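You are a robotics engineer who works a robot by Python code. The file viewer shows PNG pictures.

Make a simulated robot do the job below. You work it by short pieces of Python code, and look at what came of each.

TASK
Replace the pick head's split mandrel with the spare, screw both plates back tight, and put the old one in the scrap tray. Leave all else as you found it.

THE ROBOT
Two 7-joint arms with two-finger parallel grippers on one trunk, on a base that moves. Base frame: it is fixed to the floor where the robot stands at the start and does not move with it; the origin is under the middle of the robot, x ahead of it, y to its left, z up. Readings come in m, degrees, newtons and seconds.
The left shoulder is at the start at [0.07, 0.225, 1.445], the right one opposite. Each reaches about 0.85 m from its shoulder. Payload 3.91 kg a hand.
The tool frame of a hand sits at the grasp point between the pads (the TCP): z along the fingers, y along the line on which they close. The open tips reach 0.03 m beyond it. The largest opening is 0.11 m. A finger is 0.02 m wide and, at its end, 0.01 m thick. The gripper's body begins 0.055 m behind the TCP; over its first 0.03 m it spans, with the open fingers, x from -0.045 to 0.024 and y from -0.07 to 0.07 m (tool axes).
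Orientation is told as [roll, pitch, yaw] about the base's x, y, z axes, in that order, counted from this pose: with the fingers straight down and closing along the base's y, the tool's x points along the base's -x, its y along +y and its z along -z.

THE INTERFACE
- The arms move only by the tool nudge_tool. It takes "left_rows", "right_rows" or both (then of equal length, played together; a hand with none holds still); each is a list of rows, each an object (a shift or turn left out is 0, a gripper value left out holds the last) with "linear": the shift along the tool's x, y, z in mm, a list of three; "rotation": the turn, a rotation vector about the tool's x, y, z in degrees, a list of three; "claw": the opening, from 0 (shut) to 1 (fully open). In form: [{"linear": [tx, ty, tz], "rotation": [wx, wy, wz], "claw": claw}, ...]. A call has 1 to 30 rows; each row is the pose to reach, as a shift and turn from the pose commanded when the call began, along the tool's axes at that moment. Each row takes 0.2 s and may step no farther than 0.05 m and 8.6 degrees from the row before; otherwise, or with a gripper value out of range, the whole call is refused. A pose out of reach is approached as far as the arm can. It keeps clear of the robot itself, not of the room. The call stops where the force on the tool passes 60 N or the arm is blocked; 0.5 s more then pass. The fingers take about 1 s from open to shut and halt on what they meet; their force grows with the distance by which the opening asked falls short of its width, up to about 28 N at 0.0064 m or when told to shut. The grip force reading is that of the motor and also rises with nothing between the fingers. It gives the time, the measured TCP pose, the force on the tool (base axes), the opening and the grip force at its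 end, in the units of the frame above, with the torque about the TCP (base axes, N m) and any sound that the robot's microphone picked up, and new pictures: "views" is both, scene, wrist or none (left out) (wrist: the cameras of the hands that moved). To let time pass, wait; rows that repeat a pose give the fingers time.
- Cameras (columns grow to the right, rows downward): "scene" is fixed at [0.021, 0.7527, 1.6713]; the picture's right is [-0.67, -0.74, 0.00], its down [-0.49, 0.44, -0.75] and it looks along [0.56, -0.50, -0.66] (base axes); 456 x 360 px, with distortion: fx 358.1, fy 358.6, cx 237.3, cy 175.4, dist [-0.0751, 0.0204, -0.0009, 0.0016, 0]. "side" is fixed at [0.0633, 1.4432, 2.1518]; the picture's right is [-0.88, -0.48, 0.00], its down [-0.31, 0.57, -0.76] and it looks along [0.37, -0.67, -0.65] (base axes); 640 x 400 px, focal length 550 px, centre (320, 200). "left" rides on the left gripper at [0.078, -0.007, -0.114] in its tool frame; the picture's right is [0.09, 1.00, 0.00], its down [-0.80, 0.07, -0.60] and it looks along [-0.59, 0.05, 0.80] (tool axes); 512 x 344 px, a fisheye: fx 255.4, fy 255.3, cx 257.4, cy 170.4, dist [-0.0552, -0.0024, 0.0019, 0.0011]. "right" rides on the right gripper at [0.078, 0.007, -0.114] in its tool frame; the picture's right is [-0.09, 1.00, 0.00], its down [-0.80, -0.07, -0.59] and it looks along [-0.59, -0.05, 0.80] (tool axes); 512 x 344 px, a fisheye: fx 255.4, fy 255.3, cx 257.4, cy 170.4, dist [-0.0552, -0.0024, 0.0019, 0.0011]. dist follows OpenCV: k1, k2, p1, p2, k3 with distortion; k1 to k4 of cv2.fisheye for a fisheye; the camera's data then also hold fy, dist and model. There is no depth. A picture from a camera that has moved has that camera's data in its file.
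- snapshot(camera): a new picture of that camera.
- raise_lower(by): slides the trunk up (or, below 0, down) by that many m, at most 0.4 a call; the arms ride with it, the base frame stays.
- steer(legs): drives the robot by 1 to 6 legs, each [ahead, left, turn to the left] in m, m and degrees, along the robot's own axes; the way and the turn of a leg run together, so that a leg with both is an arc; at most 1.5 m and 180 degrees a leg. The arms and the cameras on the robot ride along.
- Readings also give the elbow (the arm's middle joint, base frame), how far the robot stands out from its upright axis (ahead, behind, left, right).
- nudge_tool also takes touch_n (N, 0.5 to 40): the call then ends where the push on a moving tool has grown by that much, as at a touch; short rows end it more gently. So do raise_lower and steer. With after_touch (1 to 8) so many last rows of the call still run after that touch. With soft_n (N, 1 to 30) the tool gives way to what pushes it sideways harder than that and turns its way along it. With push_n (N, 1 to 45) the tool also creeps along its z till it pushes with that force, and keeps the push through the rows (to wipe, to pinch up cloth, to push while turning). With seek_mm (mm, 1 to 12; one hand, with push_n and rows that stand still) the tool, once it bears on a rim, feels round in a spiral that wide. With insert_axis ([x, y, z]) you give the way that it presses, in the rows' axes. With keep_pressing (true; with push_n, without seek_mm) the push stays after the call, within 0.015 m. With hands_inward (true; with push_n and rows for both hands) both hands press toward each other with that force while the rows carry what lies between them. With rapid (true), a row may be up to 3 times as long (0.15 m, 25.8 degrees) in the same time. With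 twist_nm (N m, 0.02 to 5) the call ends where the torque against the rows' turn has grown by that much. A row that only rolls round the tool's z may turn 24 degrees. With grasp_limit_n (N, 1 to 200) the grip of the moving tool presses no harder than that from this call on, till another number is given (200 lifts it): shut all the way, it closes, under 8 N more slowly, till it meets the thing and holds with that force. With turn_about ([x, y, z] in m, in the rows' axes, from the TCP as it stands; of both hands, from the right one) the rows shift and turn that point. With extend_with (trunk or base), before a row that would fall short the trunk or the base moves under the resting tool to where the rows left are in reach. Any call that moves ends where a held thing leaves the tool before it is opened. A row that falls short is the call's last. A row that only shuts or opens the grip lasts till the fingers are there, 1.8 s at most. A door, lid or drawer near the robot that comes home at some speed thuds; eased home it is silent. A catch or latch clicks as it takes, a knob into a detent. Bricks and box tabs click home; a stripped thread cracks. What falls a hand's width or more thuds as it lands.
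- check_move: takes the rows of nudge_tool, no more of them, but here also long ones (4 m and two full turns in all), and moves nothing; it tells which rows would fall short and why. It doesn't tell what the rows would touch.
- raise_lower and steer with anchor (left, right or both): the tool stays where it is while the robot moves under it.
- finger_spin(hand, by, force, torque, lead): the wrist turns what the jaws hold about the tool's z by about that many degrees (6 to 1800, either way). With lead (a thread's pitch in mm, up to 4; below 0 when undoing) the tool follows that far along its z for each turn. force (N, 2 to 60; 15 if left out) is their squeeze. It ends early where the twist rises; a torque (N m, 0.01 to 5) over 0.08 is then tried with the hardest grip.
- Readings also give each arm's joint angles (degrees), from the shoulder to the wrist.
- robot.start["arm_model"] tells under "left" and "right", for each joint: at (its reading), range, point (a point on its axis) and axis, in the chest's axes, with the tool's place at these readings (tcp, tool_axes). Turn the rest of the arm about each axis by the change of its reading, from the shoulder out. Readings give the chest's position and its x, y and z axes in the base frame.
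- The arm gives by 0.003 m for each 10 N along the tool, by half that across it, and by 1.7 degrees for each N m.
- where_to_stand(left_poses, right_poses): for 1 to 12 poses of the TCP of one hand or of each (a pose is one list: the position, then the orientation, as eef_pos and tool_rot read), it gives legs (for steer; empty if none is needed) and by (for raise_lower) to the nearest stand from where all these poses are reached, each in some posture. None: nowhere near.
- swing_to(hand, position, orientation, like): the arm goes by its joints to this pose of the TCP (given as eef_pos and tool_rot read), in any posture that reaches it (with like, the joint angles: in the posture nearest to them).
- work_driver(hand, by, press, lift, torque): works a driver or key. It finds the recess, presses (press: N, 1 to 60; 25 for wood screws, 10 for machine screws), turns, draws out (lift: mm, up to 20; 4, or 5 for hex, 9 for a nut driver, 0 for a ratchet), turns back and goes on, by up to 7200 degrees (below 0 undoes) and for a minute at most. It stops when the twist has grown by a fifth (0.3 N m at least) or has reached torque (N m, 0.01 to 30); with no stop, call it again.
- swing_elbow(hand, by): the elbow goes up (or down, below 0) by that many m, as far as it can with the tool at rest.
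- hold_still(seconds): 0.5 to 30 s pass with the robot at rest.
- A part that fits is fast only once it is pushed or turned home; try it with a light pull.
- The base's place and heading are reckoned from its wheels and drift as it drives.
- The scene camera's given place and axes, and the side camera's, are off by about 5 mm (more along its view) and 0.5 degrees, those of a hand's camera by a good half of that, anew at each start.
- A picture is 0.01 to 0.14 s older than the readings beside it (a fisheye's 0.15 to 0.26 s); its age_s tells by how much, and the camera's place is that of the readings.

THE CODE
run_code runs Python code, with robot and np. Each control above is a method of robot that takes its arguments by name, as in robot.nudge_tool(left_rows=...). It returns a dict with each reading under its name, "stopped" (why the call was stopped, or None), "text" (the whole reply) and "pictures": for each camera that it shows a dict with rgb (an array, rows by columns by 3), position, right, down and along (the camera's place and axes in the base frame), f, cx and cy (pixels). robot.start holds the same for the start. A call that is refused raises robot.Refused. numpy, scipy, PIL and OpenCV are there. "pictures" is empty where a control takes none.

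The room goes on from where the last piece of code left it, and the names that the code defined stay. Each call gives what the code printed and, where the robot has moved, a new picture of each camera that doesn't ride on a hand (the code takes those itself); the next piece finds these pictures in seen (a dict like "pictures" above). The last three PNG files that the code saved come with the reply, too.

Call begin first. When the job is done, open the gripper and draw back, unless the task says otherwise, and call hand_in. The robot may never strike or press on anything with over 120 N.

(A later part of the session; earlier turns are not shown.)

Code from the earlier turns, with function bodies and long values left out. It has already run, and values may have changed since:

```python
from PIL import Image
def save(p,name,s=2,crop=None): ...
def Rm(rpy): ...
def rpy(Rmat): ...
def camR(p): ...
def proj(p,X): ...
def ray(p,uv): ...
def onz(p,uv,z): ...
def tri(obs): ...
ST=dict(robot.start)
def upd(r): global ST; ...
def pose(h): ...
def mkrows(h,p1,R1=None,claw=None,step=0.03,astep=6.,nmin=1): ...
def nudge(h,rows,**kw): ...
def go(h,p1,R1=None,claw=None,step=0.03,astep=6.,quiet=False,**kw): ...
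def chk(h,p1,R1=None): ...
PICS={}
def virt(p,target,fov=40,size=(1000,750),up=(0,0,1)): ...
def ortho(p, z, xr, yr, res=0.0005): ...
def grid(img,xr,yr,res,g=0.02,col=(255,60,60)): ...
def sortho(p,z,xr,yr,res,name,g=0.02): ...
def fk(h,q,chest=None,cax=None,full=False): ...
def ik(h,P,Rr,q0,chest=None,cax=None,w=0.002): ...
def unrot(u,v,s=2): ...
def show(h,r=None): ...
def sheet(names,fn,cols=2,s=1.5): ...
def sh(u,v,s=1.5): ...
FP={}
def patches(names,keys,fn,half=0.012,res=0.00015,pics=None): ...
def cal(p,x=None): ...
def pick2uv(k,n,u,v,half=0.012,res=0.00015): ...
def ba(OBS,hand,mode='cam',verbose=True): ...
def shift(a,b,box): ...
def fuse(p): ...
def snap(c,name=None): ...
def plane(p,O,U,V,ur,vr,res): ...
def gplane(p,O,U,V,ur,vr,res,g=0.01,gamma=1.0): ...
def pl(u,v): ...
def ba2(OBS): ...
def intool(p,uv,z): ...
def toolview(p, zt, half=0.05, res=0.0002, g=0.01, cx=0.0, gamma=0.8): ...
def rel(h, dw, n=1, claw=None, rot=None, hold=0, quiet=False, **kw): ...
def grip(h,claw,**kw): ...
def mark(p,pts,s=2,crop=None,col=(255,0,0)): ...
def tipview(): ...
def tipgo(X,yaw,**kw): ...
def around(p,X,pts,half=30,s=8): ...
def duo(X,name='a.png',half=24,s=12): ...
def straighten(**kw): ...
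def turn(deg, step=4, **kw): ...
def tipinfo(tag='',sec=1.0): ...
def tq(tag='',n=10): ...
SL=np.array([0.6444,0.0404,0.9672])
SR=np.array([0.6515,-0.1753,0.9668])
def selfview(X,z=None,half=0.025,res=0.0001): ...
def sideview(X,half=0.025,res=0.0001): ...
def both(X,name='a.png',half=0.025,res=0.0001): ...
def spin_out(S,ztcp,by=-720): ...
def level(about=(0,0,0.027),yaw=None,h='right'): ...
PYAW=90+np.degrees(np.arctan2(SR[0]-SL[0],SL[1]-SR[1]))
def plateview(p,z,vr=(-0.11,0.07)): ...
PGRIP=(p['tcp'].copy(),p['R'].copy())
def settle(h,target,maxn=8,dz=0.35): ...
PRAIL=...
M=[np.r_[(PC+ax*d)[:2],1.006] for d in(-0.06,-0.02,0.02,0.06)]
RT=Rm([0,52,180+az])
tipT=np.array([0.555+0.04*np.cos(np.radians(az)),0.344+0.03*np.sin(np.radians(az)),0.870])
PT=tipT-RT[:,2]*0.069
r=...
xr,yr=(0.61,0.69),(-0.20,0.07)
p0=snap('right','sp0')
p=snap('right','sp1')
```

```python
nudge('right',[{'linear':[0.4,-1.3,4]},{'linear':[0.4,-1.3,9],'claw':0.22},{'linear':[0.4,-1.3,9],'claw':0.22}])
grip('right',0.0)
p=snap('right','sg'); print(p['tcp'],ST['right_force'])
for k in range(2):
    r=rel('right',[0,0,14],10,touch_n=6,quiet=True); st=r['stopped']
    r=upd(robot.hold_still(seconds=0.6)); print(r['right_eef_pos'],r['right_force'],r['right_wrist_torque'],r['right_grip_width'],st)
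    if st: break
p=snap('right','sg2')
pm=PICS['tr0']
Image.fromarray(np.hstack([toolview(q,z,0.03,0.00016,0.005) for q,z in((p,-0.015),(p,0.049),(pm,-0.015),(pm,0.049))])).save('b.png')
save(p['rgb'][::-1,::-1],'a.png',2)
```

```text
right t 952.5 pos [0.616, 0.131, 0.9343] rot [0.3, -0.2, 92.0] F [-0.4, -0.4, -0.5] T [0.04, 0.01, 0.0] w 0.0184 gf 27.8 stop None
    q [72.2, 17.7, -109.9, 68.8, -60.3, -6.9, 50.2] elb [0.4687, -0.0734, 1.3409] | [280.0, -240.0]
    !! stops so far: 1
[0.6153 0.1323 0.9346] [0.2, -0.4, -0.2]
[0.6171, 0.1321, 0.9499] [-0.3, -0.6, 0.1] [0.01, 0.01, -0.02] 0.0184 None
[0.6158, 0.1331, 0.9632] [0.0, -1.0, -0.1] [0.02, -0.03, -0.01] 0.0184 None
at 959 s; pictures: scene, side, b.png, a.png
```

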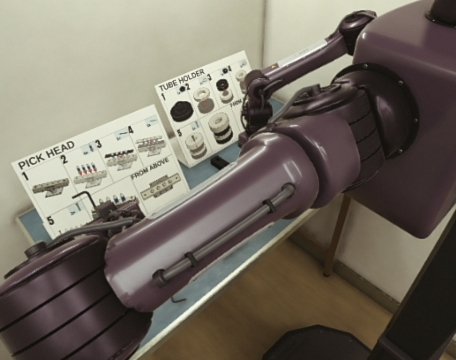

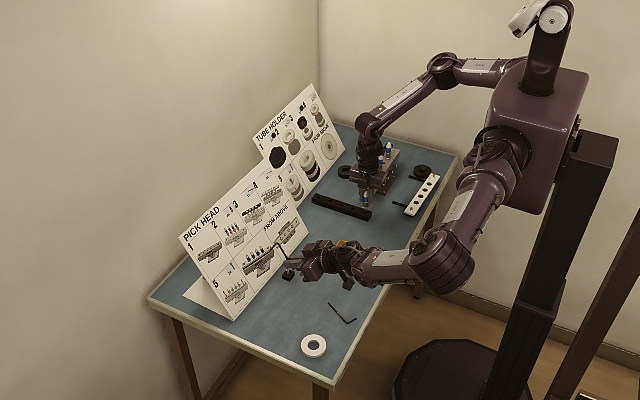

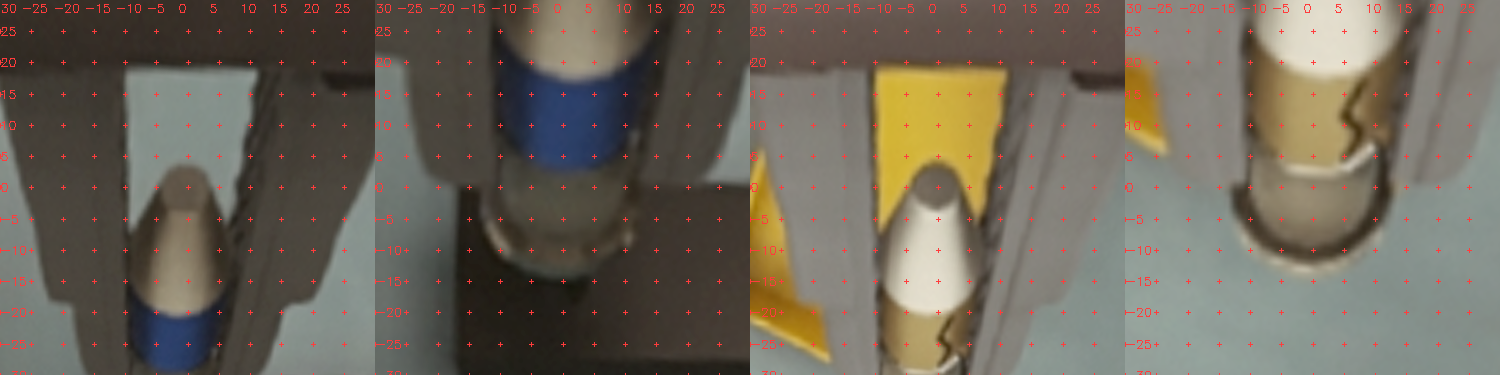

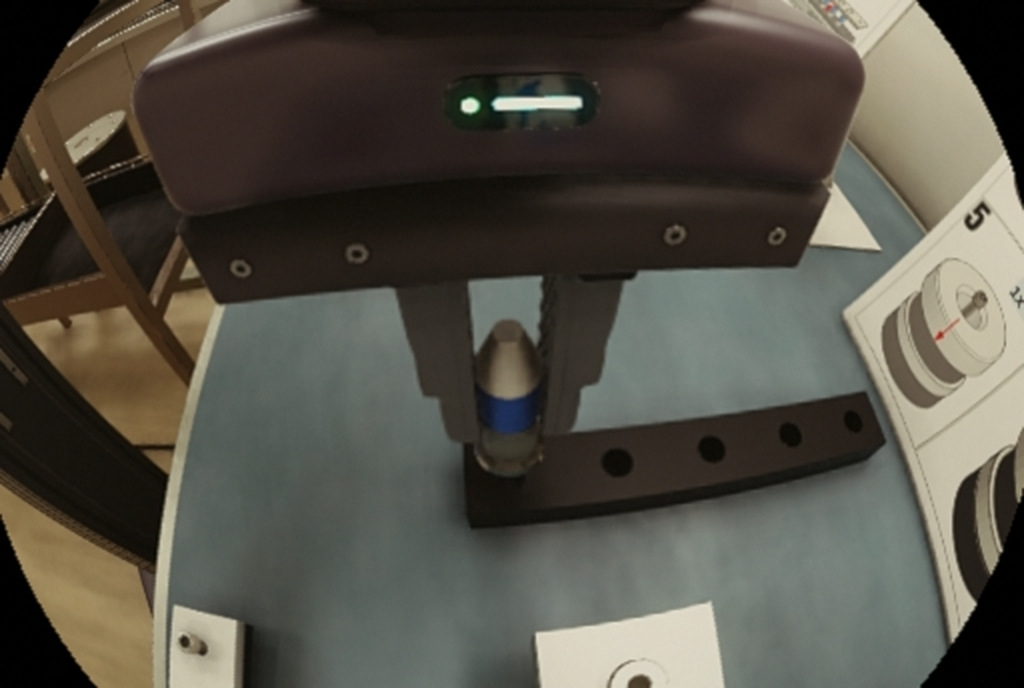

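```python
rel('right',[0,0,135],7,quiet=True)
SK=np.array([0.6486,-0.0877,0.940])
go('right',[SK[0],SK[1]+0.0005,1.10],[0,0,PYAW],step=0.025)
go('left',[0.55,0.40,1.08],[0,-65,-35],step=0.02,astep=4,quiet=True)
go('left',[0.53,0.15,1.04],[0,-65,-55],step=0.02,astep=4)
go('right',[SK[0],SK[1]+0.0005,1.03],[0,0,PYAW],step=0.012,touch_n=3)
go('right',[SK[0],SK[1]+0.0005,1.015],[0,0,PYAW],step=0.004,touch_n=3)
p=snap('right','ins0'); print(p['tcp'],rpy(p['R']))
a=toolview(p,p['tcp'][2]-0.943,0.05,0.0002,0.01,0.01); b=sideview(SK+[0,0,0.01],0.025,0.0001)
pm=PICS['mg']; c=toolview(pm,pm['tcp'][2]-0.943,0.05,0.0002,0.01,0.01)
Image.fromarray(np.hstack([a[:500],b[:500],c[:500]])).save('a.png')
```

```text
right t 964.1 pos [0.6508, -0.0857, 1.0981] rot [0.0, 0.1, 92.1] F [-0.3, 0.1, -1.2] T [-0.02, 0.0, 0.0] w 0.0184 gf 28.4 stop None
    q [99.8, 47.8, -119.0, 84.2, -68.9, 8.5, 34.4] elb [0.4038, -0.2058, 1.4612] | [140.0, -210.0]
    !! stops so far: 1
left t 970.7 pos [0.5316, 0.1519, 1.0406] rot [0.2, -65.2, -55.2] F [-0.3, 0.8, -0.1] T [-0.02, 0.02, 0.0] w 0.0049 gf 18.0 stop None
    q [51.1, 35.9, -110.0, 106.4, 21.7, -21.5, 52.7] elb [0.3844, 0.6134, 1.2732] | [250.0, -180.0]
    !! stops so far: 1
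right t 974.7 pos [0.6477, -0.0853, 1.0309] rot [-0.2, -0.4, 91.6] F [0.6, 0.5, -0.1] T [0.0, 0.03, 0.02] w 0.0184 gf 28.6 stop None
    q [90.5, 45.5, -119.5, 79.6, -60.7, 5.3, 34.0] elb [0.4146, -0.1968, 1.43] | [150.0, -210.0]
    !! stops so far: 1
right t 976.0 pos [0.6468, -0.088, 1.0156] rot [-0.1, 0.0, 92.1] F [-0.1, 0.0, -1.0] T [0.03, -0.02, -0.04] w 0.0184 gf 28.3 stop None
    q [90.2, 43.4, -123.0, 77.6, -57.7, 6.5, 34.1] elb [0.4198, -0.1907, 1.4315] | [150.0, -210.0]
    !! stops so far: 1
[ 0.6474 -0.0878  1.016 ] [-0.096   0.0933 92.1087]
at 977 s; pictures: scene, side, a.png
```

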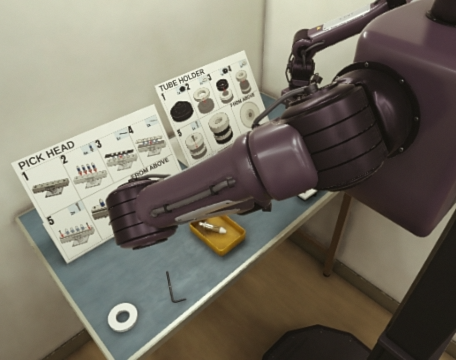

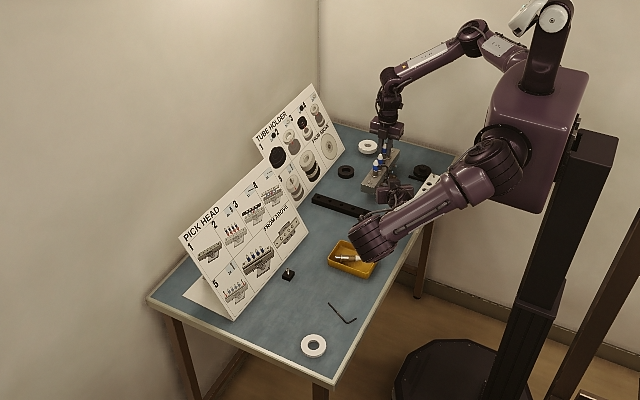

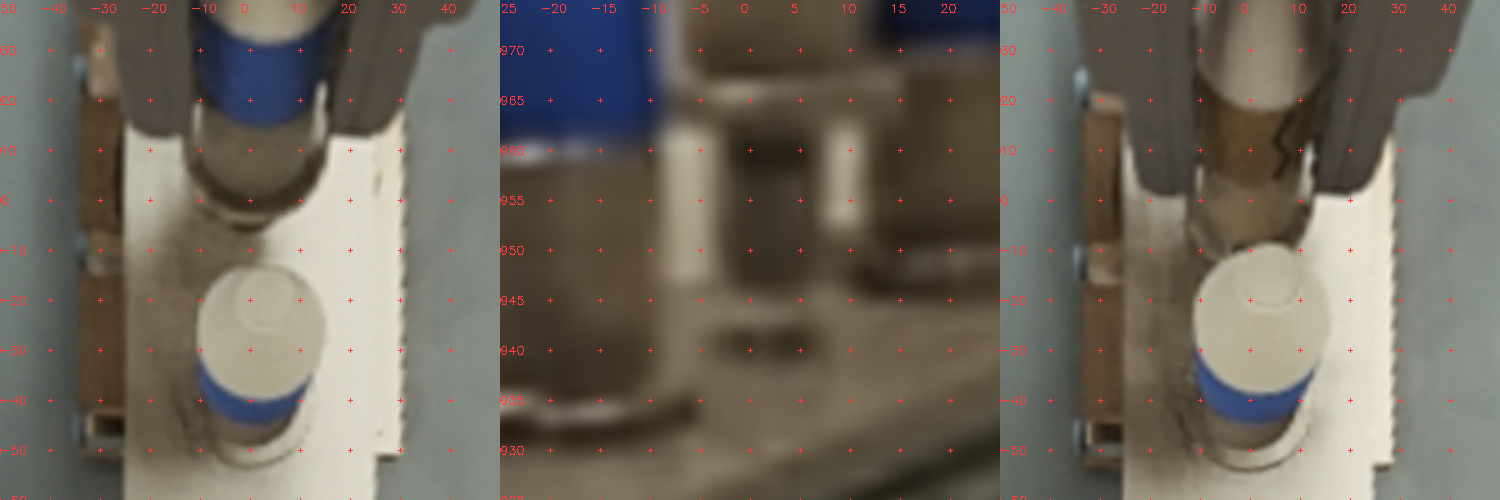

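```python
r=rel('right',[0.4,0,-10],12,touch_n=3)
if not r['stopped']:
    r=rel('right',[0,0,-17],20,touch_n=4)
b=sideview(SK+[0,0,0.01],0.025,0.0001); p=snap('right'); print(p['tcp'],ST['right_force'])
a=toolview(p,p['tcp'][2]-0.943,0.05,0.0002,0.01,0.01)
Image.fromarray(np.hstack([a[:500],b[:500]])).save('a.png')
```

```text
right t 979.8 pos [0.6482, -0.0869, 1.0061] rot [-0.1, 0.0, 92.1] F [0.2, 0.9, -0.2] T [0.08, 0.06, -0.02] w 0.0184 gf 28.1 stop None
    q [88.9, 42.7, -123.0, 76.3, -56.7, 6.5, 33.8] elb [0.4229, -0.1871, 1.4232] | [150.0, -210.0]
    !! stops so far: 1
right t 984.1 pos [0.6487, -0.0871, 0.9917] rot [0.0, -0.1, 92.1] F [-0.4, 0.3, 0.1] T [0.05, 0.07, -0.02] w 0.0184 gf 27.8 stop stopped in row 19 (right hand): the force on the tool changed by as much as was asked; the commanded pose now lies on the row's line, as far along as the tool got
    q [86.9, 41.7, -122.9, 74.3, -55.4, 6.5, 33.3] elb [0.4234, -0.1831, 1.4163] | [150.0, -210.0]
    !! stops so far: 1
    !! stopped in row 19 (right hand): the force on the tool changed by as much as was asked; the commanded pose now lies on the row's line, as far along as the tool got
[ 0.6489 -0.0869  0.9925] [-1.7, 0.4, 0.2]
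at 985 s; pictures: scene, side, a.png
```

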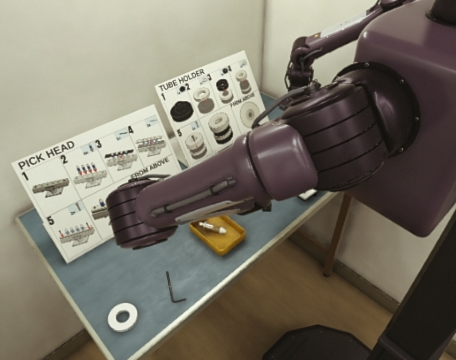

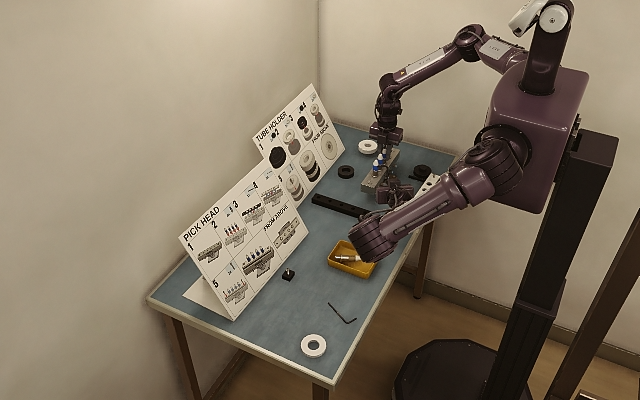

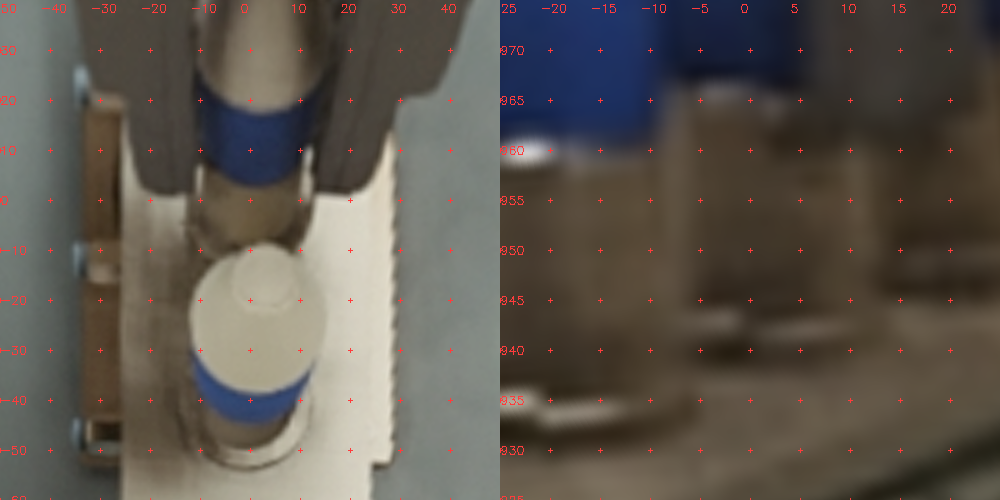

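```python
r=nudge('right',[{}]*6,push_n=6); show('right',r)
grip('right',0.33)
rel('right',[0,0,70],7)
p=snap('right','m4all')
pL=snap('left'); save(pL['rgb'][::-1,::-1],'b.png',5,(170,200,360,344))
T=PRAIL[0]
go('right',[T[0],T[1],1.06],[0,0,88.7],claw=0.5,quiet=True)
go('right',[T[0],T[1],0.925],[0,0,88.7],claw=0.5,step=0.015)
p=snap('right','pr3'); print(p['tcp'],T)
Image.fromarray(np.hstack([plateview(p,0.8848,(-0.10,0.06)),plateview(PICS['prail'],0.8848,(-0.10,0.06))])).save('a.png')
```

```text
right t 986.5 pos [0.6486, -0.0871, 0.9918] rot [-0.1, 0.0, 92.1] F [1.2, 0.4, 5.6] T [0.05, 0.08, 0.02] w 0.0184 gf 27.8 stop None
    q [86.9, 41.7, -122.8, 74.4, -55.4, 6.3, 33.3] elb [0.4234, -0.1831, 1.4163] | [150.0, -210.0]
    !! stops so far: 1
right t 987.9 pos [0.6488, -0.0876, 0.9917] rot [0.0, -0.1, 92.1] F [-0.4, -0.7, 1.0] T [-0.03, 0.0, 0.0] w 0.0363 gf 0.1 stop None
    q [86.9, 41.7, -122.8, 74.1, -55.6, 6.6, 33.2] elb [0.4234, -0.1831, 1.4163] | [150.0, -210.0]
    !! stops so far: 1
right t 989.7 pos [0.6501, -0.0877, 1.0608] rot [0.0, -0.1, 92.1] F [0.3, -0.3, -0.3] T [0.01, 0.02, 0.03] w 0.0363 gf 0.0 stop None
    q [94.7, 46.1, -120.1, 81.3, -63.9, 7.0, 33.9] elb [0.4131, -0.2015, 1.4488] | [150.0, -210.0]
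    !! stops so far: 1
right t 994.6 pos [0.4784, -0.0636, 0.9261] rot [0.0, 0.3, 88.4] F [0.9, -0.4, 0.6] T [0.02, 0.01, -0.05] w 0.0551 gf 0.1 stop None
    q [77.0, 57.1, -125.1, 103.1, -45.9, -16.6, 43.2] elb [0.3626, -0.2401, 1.3886] | [140.0, -220.0]
    !! stops so far: 1
[ 0.4782 -0.063   0.9266] [ 0.4789 -0.0639  0.8968]
at 995 s; pictures: scene, side, b.png, a.png
```

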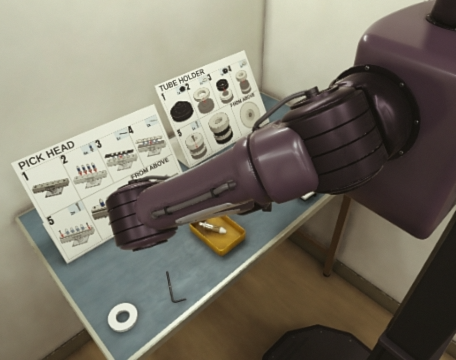

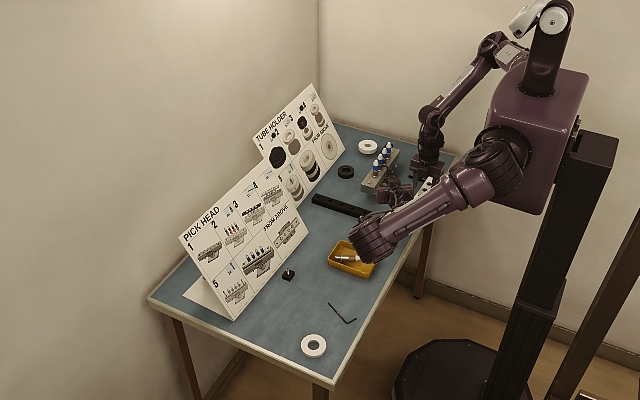

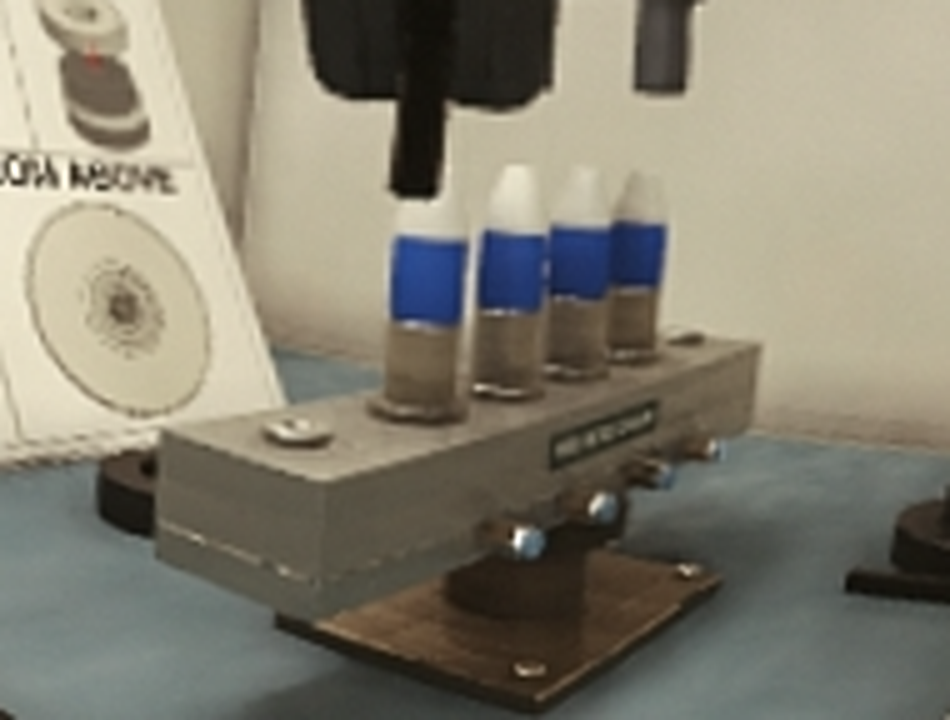

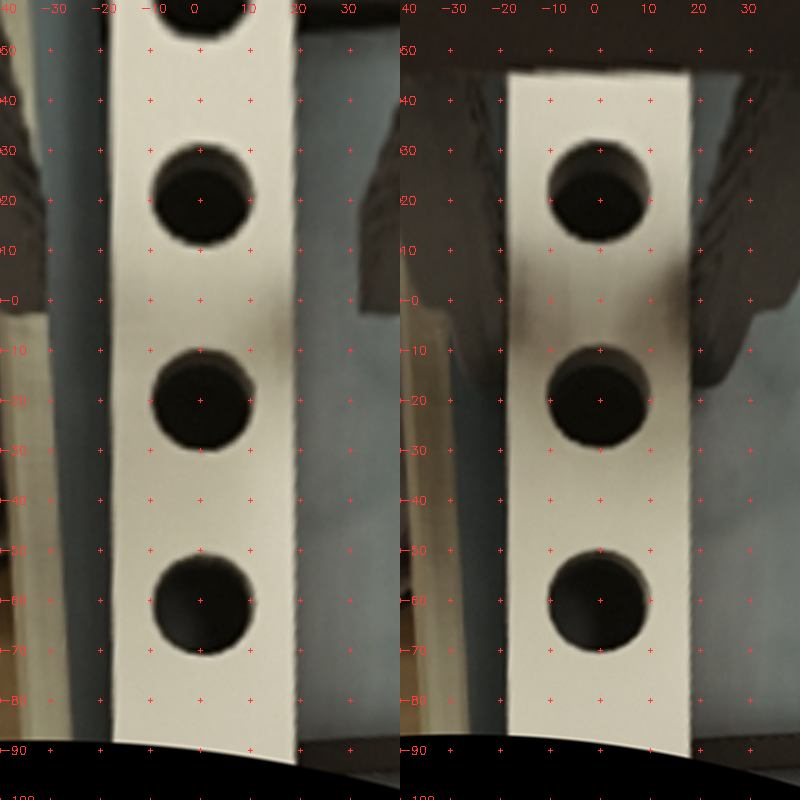

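```python
r=nudge('right',[{'linear':[0.7,-0.8,5*i],'claw':0.42} for i in (1,2,3,4,5,6,6)],touch_n=4); show('right',r)
grip('right',0.0)
p=snap('right','pg2'); print(p['tcp'],ST['right_force'])
r=rel('right',[0,0,20],8)
p=snap('right','pg3'); print(ST['right_force'],ST['right_wrist_torque'])
Image.fromarray(np.hstack([plateview(p,p['tcp'][2]-0.012,(-0.10,0.06)),plateview(PICS['pup'],PICS['pup']['tcp'][2]-0.012,(-0.10,0.06))])).save('a.png')
```

```text
right t 996.7 pos [0.4801, -0.0638, 0.8963] rot [0.0, 0.3, 88.4] F [0.4, 0.4, 0.8] T [0.01, -0.02, 0.0] w 0.0464 gf 0.0 stop None
    q [69.7, 54.1, -122.1, 96.4, -42.4, -16.7, 40.1] elb [0.3659, -0.2315, 1.3682] | [140.0, -220.0]
    !! stops so far: 1
right t 997.9 pos [0.4804, -0.0639, 0.8965] rot [0.1, 0.2, 88.4] F [-0.3, 0.5, -0.8] T [0.02, -0.02, 0.02] w 0.0359 gf 27.1 stop None
    q [69.8, 54.1, -122.0, 96.2, -42.5, -16.4, 40.1] elb [0.3659, -0.2315, 1.3682] | [140.0, -220.0]
    !! stops so far: 1
[ 0.4804 -0.0636  0.896 ] [-1.1, -0.2, -0.7]
right t 1000.5 pos [0.4806, -0.0636, 0.9168] rot [0.3, 0.0, 88.5] F [0.1, 0.0, -2.2] T [0.02, 0.0, 0.0] w 0.0359 gf 28.6 stop None
    q [72.1, 56.6, -121.1, 99.9, -45.5, -16.9, 40.8] elb [0.3554, -0.2369, 1.3779] | [140.0, -220.0]
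    !! stops so far: 1
[0.0, -0.6, -2.5] [0.0, 0.0, -0.04]
at 1001 s; pictures: scene, side, a.png
```

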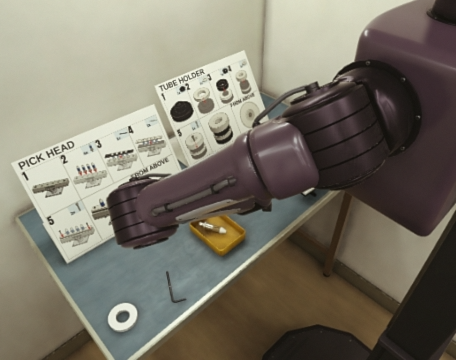

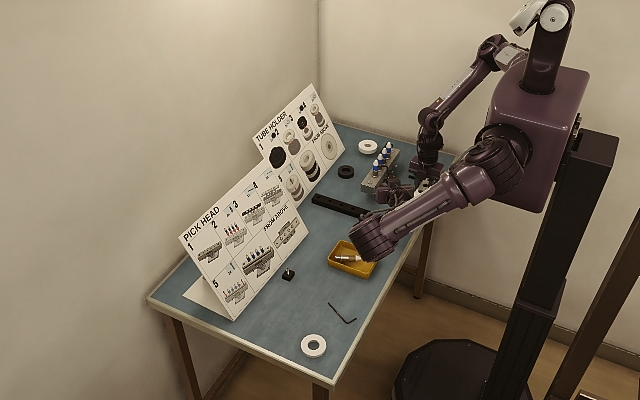

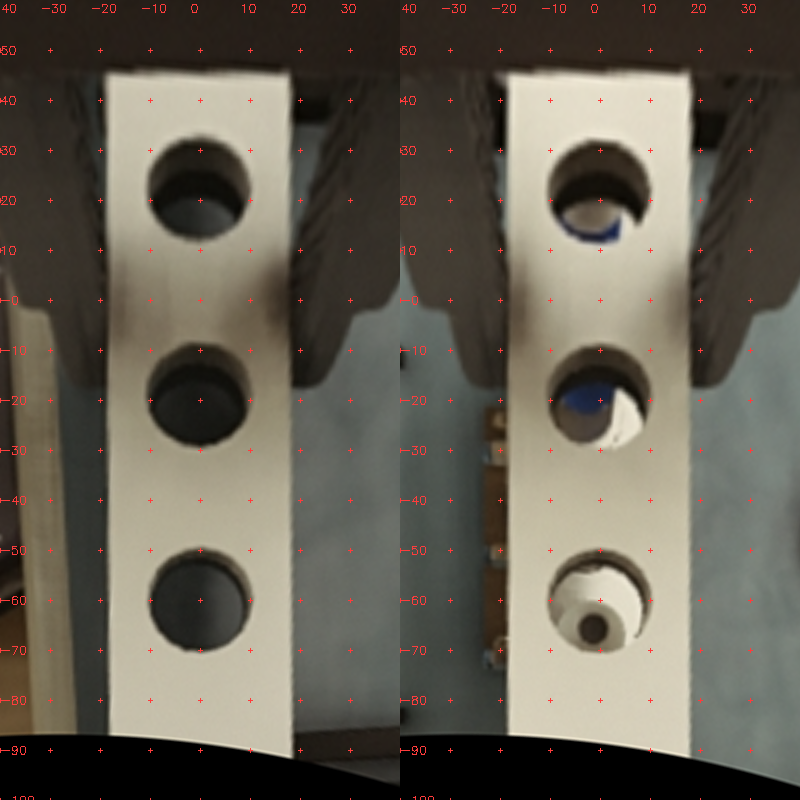

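```python
rel('right',[0,0,145],10,quiet=True)
P1=PGRIP[0].copy(); P1[:2]=[0.648,-0.0680]
go('right',[P1[0],P1[1],1.062],[0,0,91.8],step=0.015,quiet=True)
go('right',[P1[0],P1[1],1.040],[0,0,91.8],step=0.005,touch_n=3)
p=snap('right','pd0'); print(p['tcp'],rpy(p['R']))
pL=snap('left'); save(pL['rgb'][::-1,::-1],'b.png',5,(170,180,360,324))
Image.fromarray(np.hstack([plateview(p,1.007,(-0.10,0.06)),plateview(p,0.94,(-0.12,0.04))])).save('a.png')
```

```text
right t 1007.9 pos [0.6502, -0.0676, 1.0383] rot [-0.2, 0.1, 91.9] F [-0.1, 1.0, -2.9] T [-0.03, 0.01, -0.01] w 0.0359 gf 27.9 stop None
    q [87.2, 45.0, -111.9, 79.7, -66.0, 1.8, 33.7] elb [0.4154, -0.1947, 1.4212] | [150.0, -220.0]
    !! stops so far: 1
[ 0.65   -0.0673  1.0386] [ 0.3254 -0.2635 91.9298]
at 1009 s; pictures: scene, side, b.png, a.png
```

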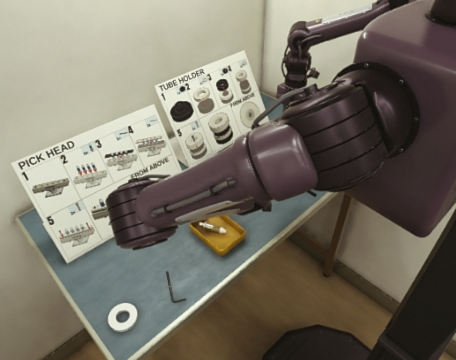

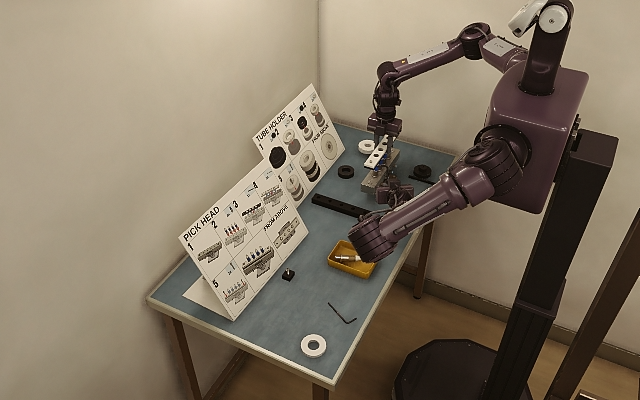

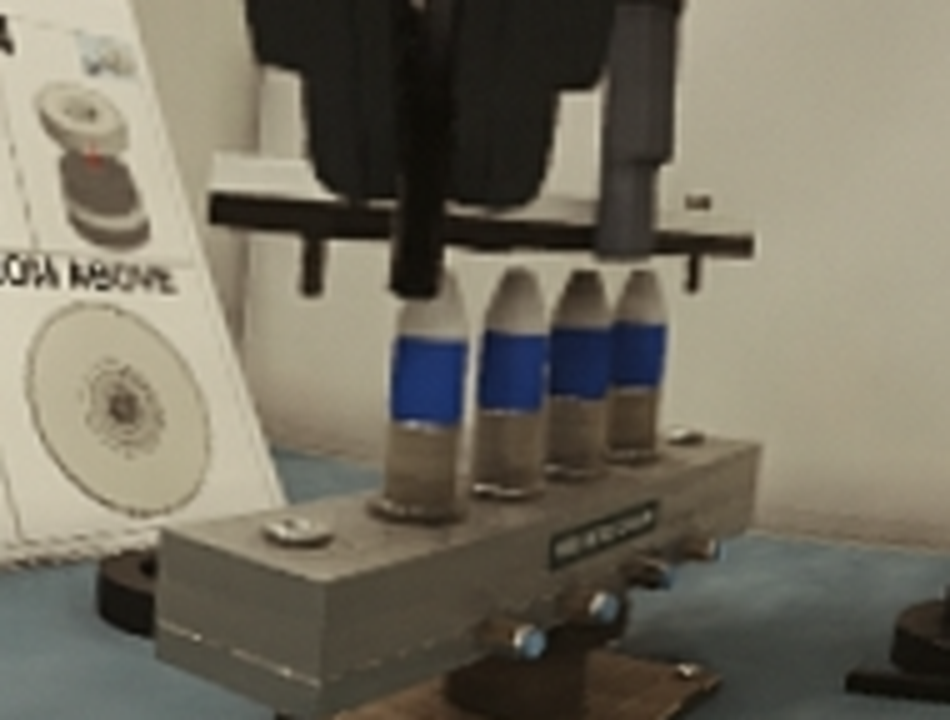

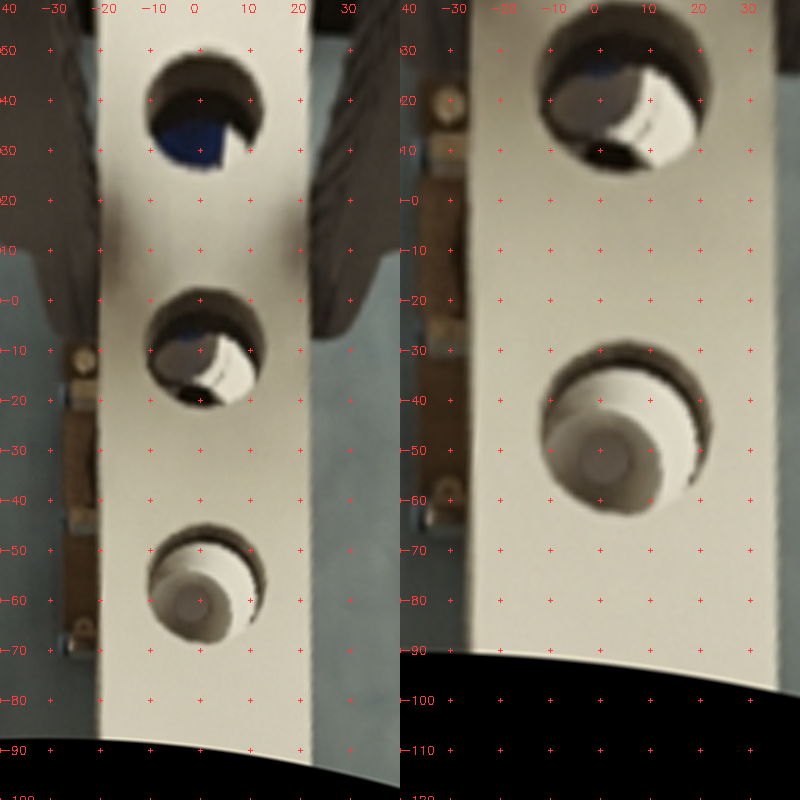

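```python
r=nudge('right',[{'linear':[1.3,2.0,0]}]+[{'linear':[1.3,2.0,2*i]} for i in range(1,9)],touch_n=3); show('right',r)
p=snap('right','pd1'); print(p['tcp'],rpy(p['R']))
pL=snap('left'); save(pL['rgb'][::-1,::-1],'b.png',5,(170,180,360,324))
Image.fromarray(gplane(cal(p),p['tcp']+p['R'][:,2]*(p['tcp'][2]-1.007),-p['R'][:,1],-p['R'][:,0],(-0.03,0.03),(-0.08,0.04),0.00012,0.005)).save('a.png')
```

```text
right t 1011.0 pos [0.6467, -0.0687, 1.0228] rot [0.3, -0.1, 92.0] F [-0.5, 0.0, -2.9] T [0.0, 0.01, 0.02] w 0.0359 gf 27.9 stop None
    q [87.6, 44.2, -115.0, 79.1, -63.4, 3.4, 34.0] elb [0.4195, -0.1942, 1.4163] | [150.0, -220.0]
    !! stops so far: 1
[ 0.6464 -0.0691  1.0235] [ 0.3067 -0.1804 91.9956]
at 1012 s; pictures: scene, side, b.png, a.png
```

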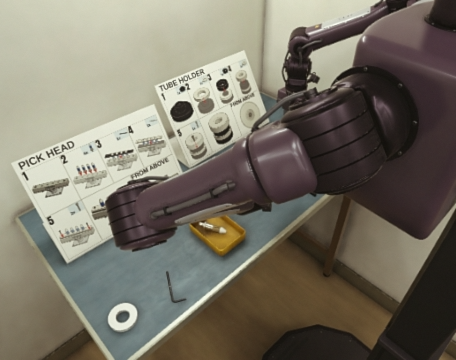

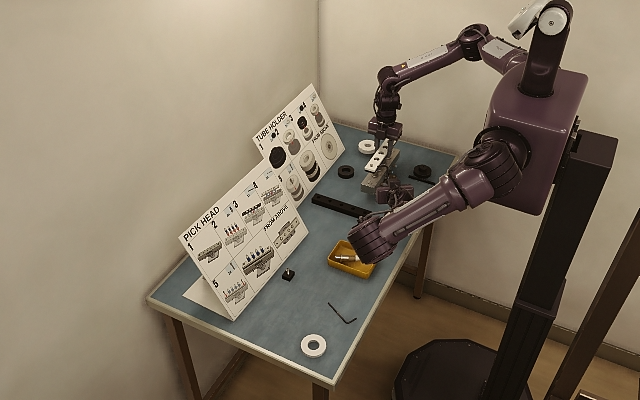

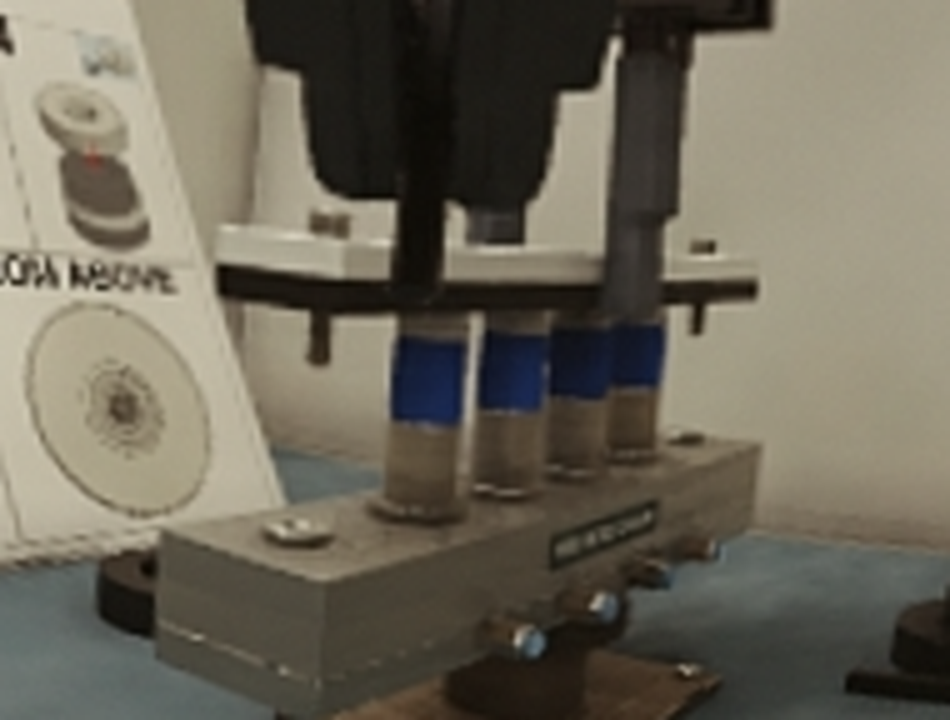

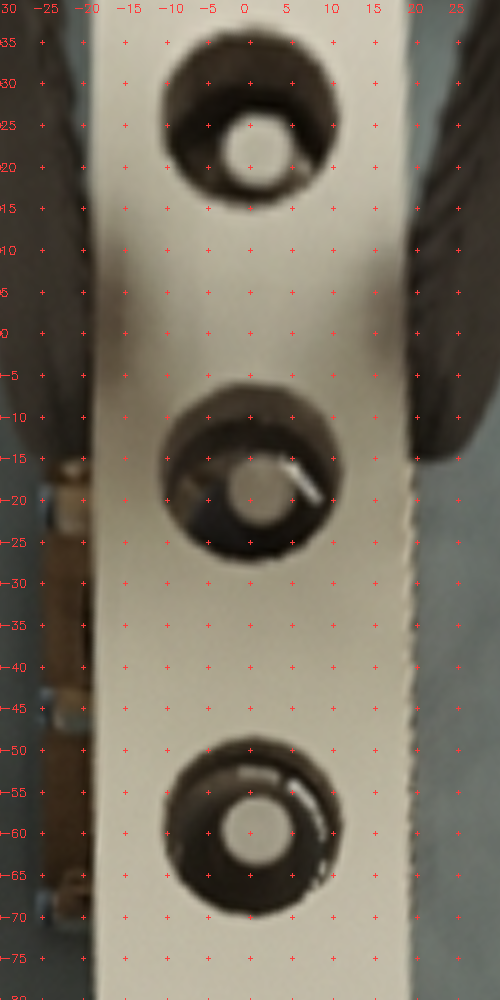

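```python
nudge('right',[{'linear':[0,-0.7,1]}])
for k in range(4):
    r=rel('right',[0,0,-10],10,touch_n=4,quiet=True); st=r['stopped']
    r=upd(robot.hold_still(seconds=0.6)); print(r['right_eef_pos'],r['right_tool_rot'],r['right_force'],r['right_wrist_torque'],st)
    if st: break
pL=snap('left'); save(pL['rgb'][::-1,::-1],'b.png',5,(170,180,360,324))
p=snap('right','pd2'); print(p['tcp'],rpy(p['R']))
Image.fromarray(plateview(p,p['tcp'][2]-0.012,(-0.10,0.06))).save('a.png')
```

```text
[0.6478, -0.0675, 1.0127] [0.3, -0.2, 91.9] [0.7, -0.3, -3.0] [0.01, -0.02, -0.02] None
[0.6477, -0.0689, 1.0025] [0.3, -0.2, 91.9] [-0.3, -0.2, -3.2] [-0.01, -0.01, -0.04] None
[0.6476, -0.0689, 0.9928] [0.3, -0.2, 91.9] [0.2, 0.6, -2.1] [0.02, -0.02, 0.0] None
[0.6481, -0.0679, 0.9825] [0.3, -0.2, 92.0] [0.0, -0.4, -3.0] [0.02, -0.01, 0.02] None
[ 0.6478 -0.0685  0.9825] [ 0.3598 -0.2533 91.861 ]
at 1025 s; pictures: scene, side, b.png, a.png
```

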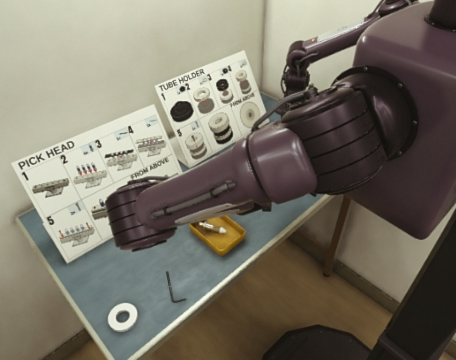

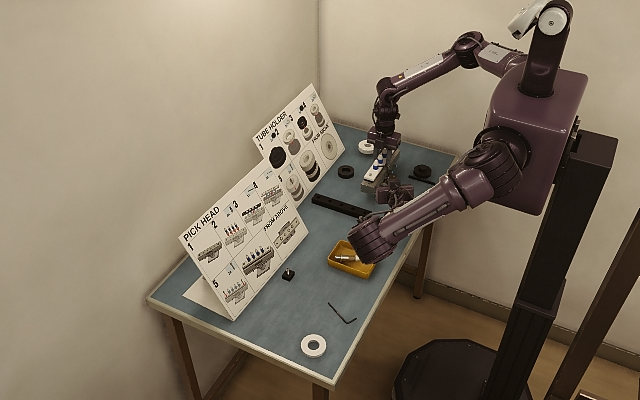

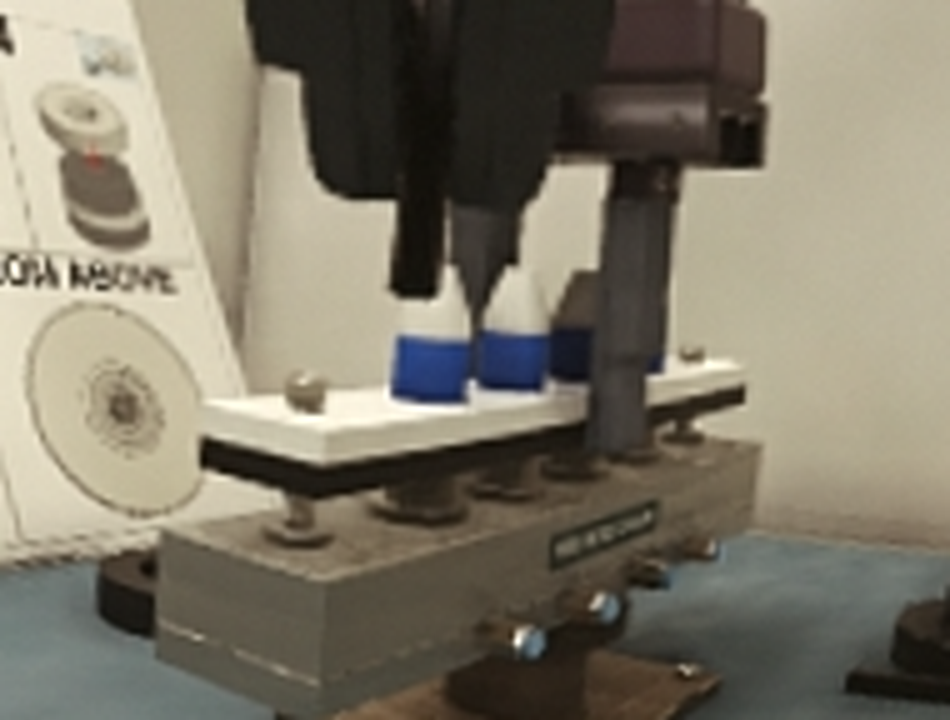

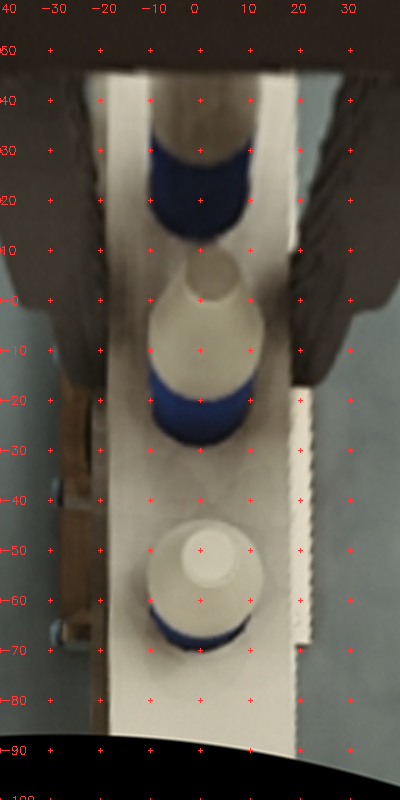

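```python
r=rel('right',[0,0,-13],20,touch_n=4)
r=upd(robot.hold_still(seconds=0.6)); print(r['right_eef_pos'],r['right_force'],r['right_wrist_torque'])
pL=snap('left'); save(pL['rgb'][::-1,::-1],'b.png',5,(170,180,360,324))
Image.fromarray(np.hstack([sideview(SL),sideview(SR)])).save('a.png')
```

```text
right t 1029.6 pos [0.6493, -0.0669, 0.9721] rot [0.3, -0.2, 91.9] F [1.1, 0.7, -2.3] T [0.04, 0.02, -0.01] w 0.0359 gf 27.6 stop stopped in row 19 (right hand): the force on the tool changed by as much as was asked; the commanded pose now lies on the row's line, as far along as the tool got
    q [81.1, 40.4, -115.5, 71.9, -58.1, 2.9, 32.0] elb [0.4267, -0.1788, 1.3884] | [160.0, -220.0]
    !! stops so far: 1
    !! stopped in row 19 (right hand): the force on the tool changed by as much as was asked; the commanded pose now lies on the row's line, as far along as the tool got
[0.6493, -0.0669, 0.9721] [0.0, 0.8, -1.7] [0.0, 0.01, -0.01]
at 1032 s; pictures: scene, side, b.png, a.png
```

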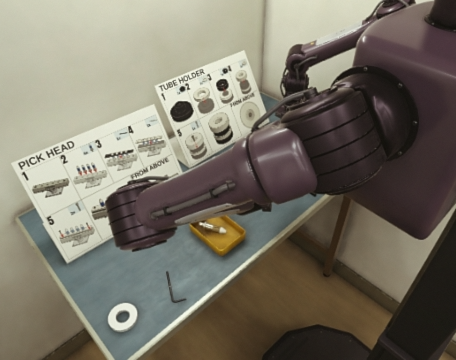

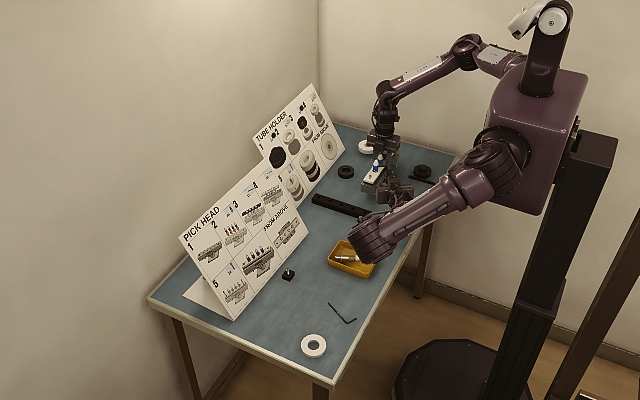

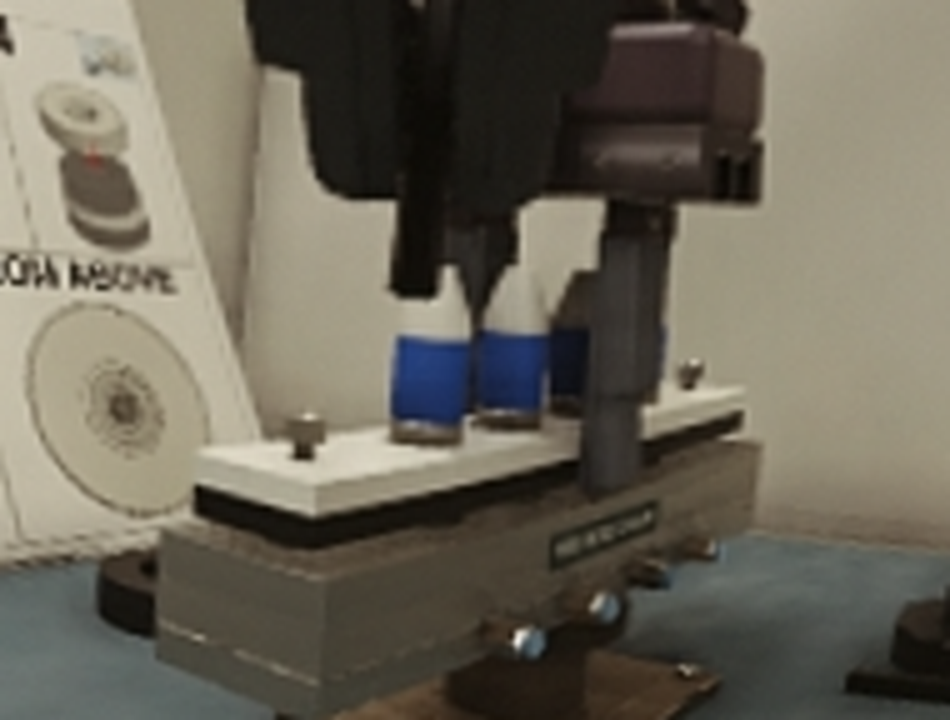

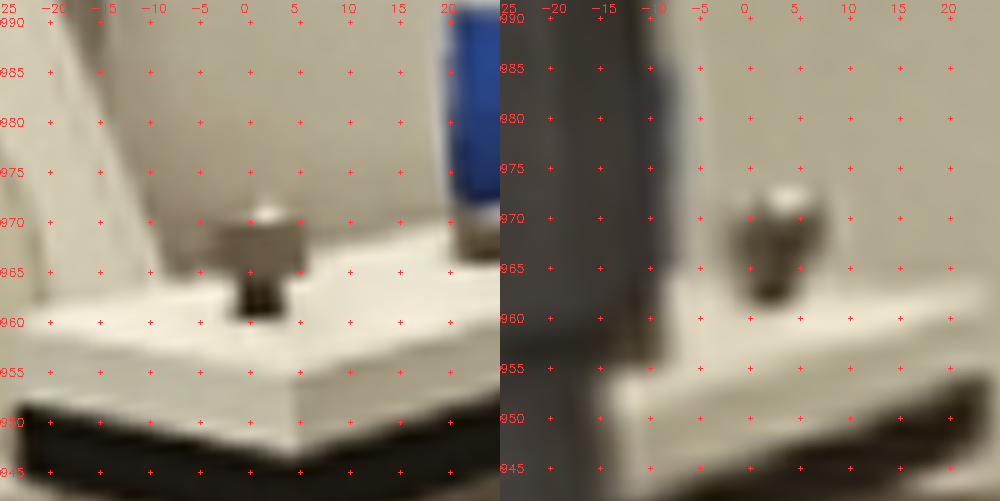

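```python
r=nudge('right',[{}]*6,push_n=3); show('right',r)
grip('right',0.5)
rel('right',[0,0,88],8,quiet=True)
go('right',[SR[0],SR[1],1.06],[0,0,180],astep=8,claw=0.2,quiet=True)
go('right',[SR[0],SR[1],1.06],[0,0,270],astep=8,claw=0.2,quiet=True)
go('right',[SR[0],SR[1],1.008],[0,0,270],claw=0.2,step=0.012)
both(SR+[0,0,0.0045]);
```

```text
right t 1033.2 pos [0.6476, -0.0681, 0.9728] rot [0.3, -0.2, 92.0] F [-1.0, 0.5, 0.9] T [0.08, 0.03, 0.02] w 0.0359 gf 28.3 stop None
    q [81.0, 40.5, -115.5, 72.1, -58.0, 2.8, 31.9] elb [0.4248, -0.1799, 1.3875] | [160.0, -220.0]
    !! stops so far: 1
right t 1034.2 pos [0.6478, -0.0684, 0.9709] rot [0.2, -0.1, 92.1] F [-0.1, -0.3, 0.1] T [-0.02, 0.03, 0.03] w 0.0546 gf 0.1 stop None
    q [80.9, 40.6, -115.4, 72.2, -57.9, 2.6, 32.0] elb [0.4248, -0.1799, 1.3875] | [160.0, -220.0]
    !! stops so far: 1
right t 1043.1 pos [0.6524, -0.1765, 1.0082] rot [0.0, -0.2, -90.0] F [-0.5, -0.1, 0.4] T [0.01, -0.03, -0.01] w 0.022 gf 0.0 stop None
    q [92.3, 48.6, -127.4, 70.5, -56.3, 12.3, -154.6] elb [0.4015, -0.2113, 1.4229] | [350.0, -20.0]
    !! stops so far: 1
tcp [ 0.6514 -0.1757  1.0076] target in tool [ 0.5  0.1 36.3]
at 1044 s; pictures: scene, side, a.png
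```

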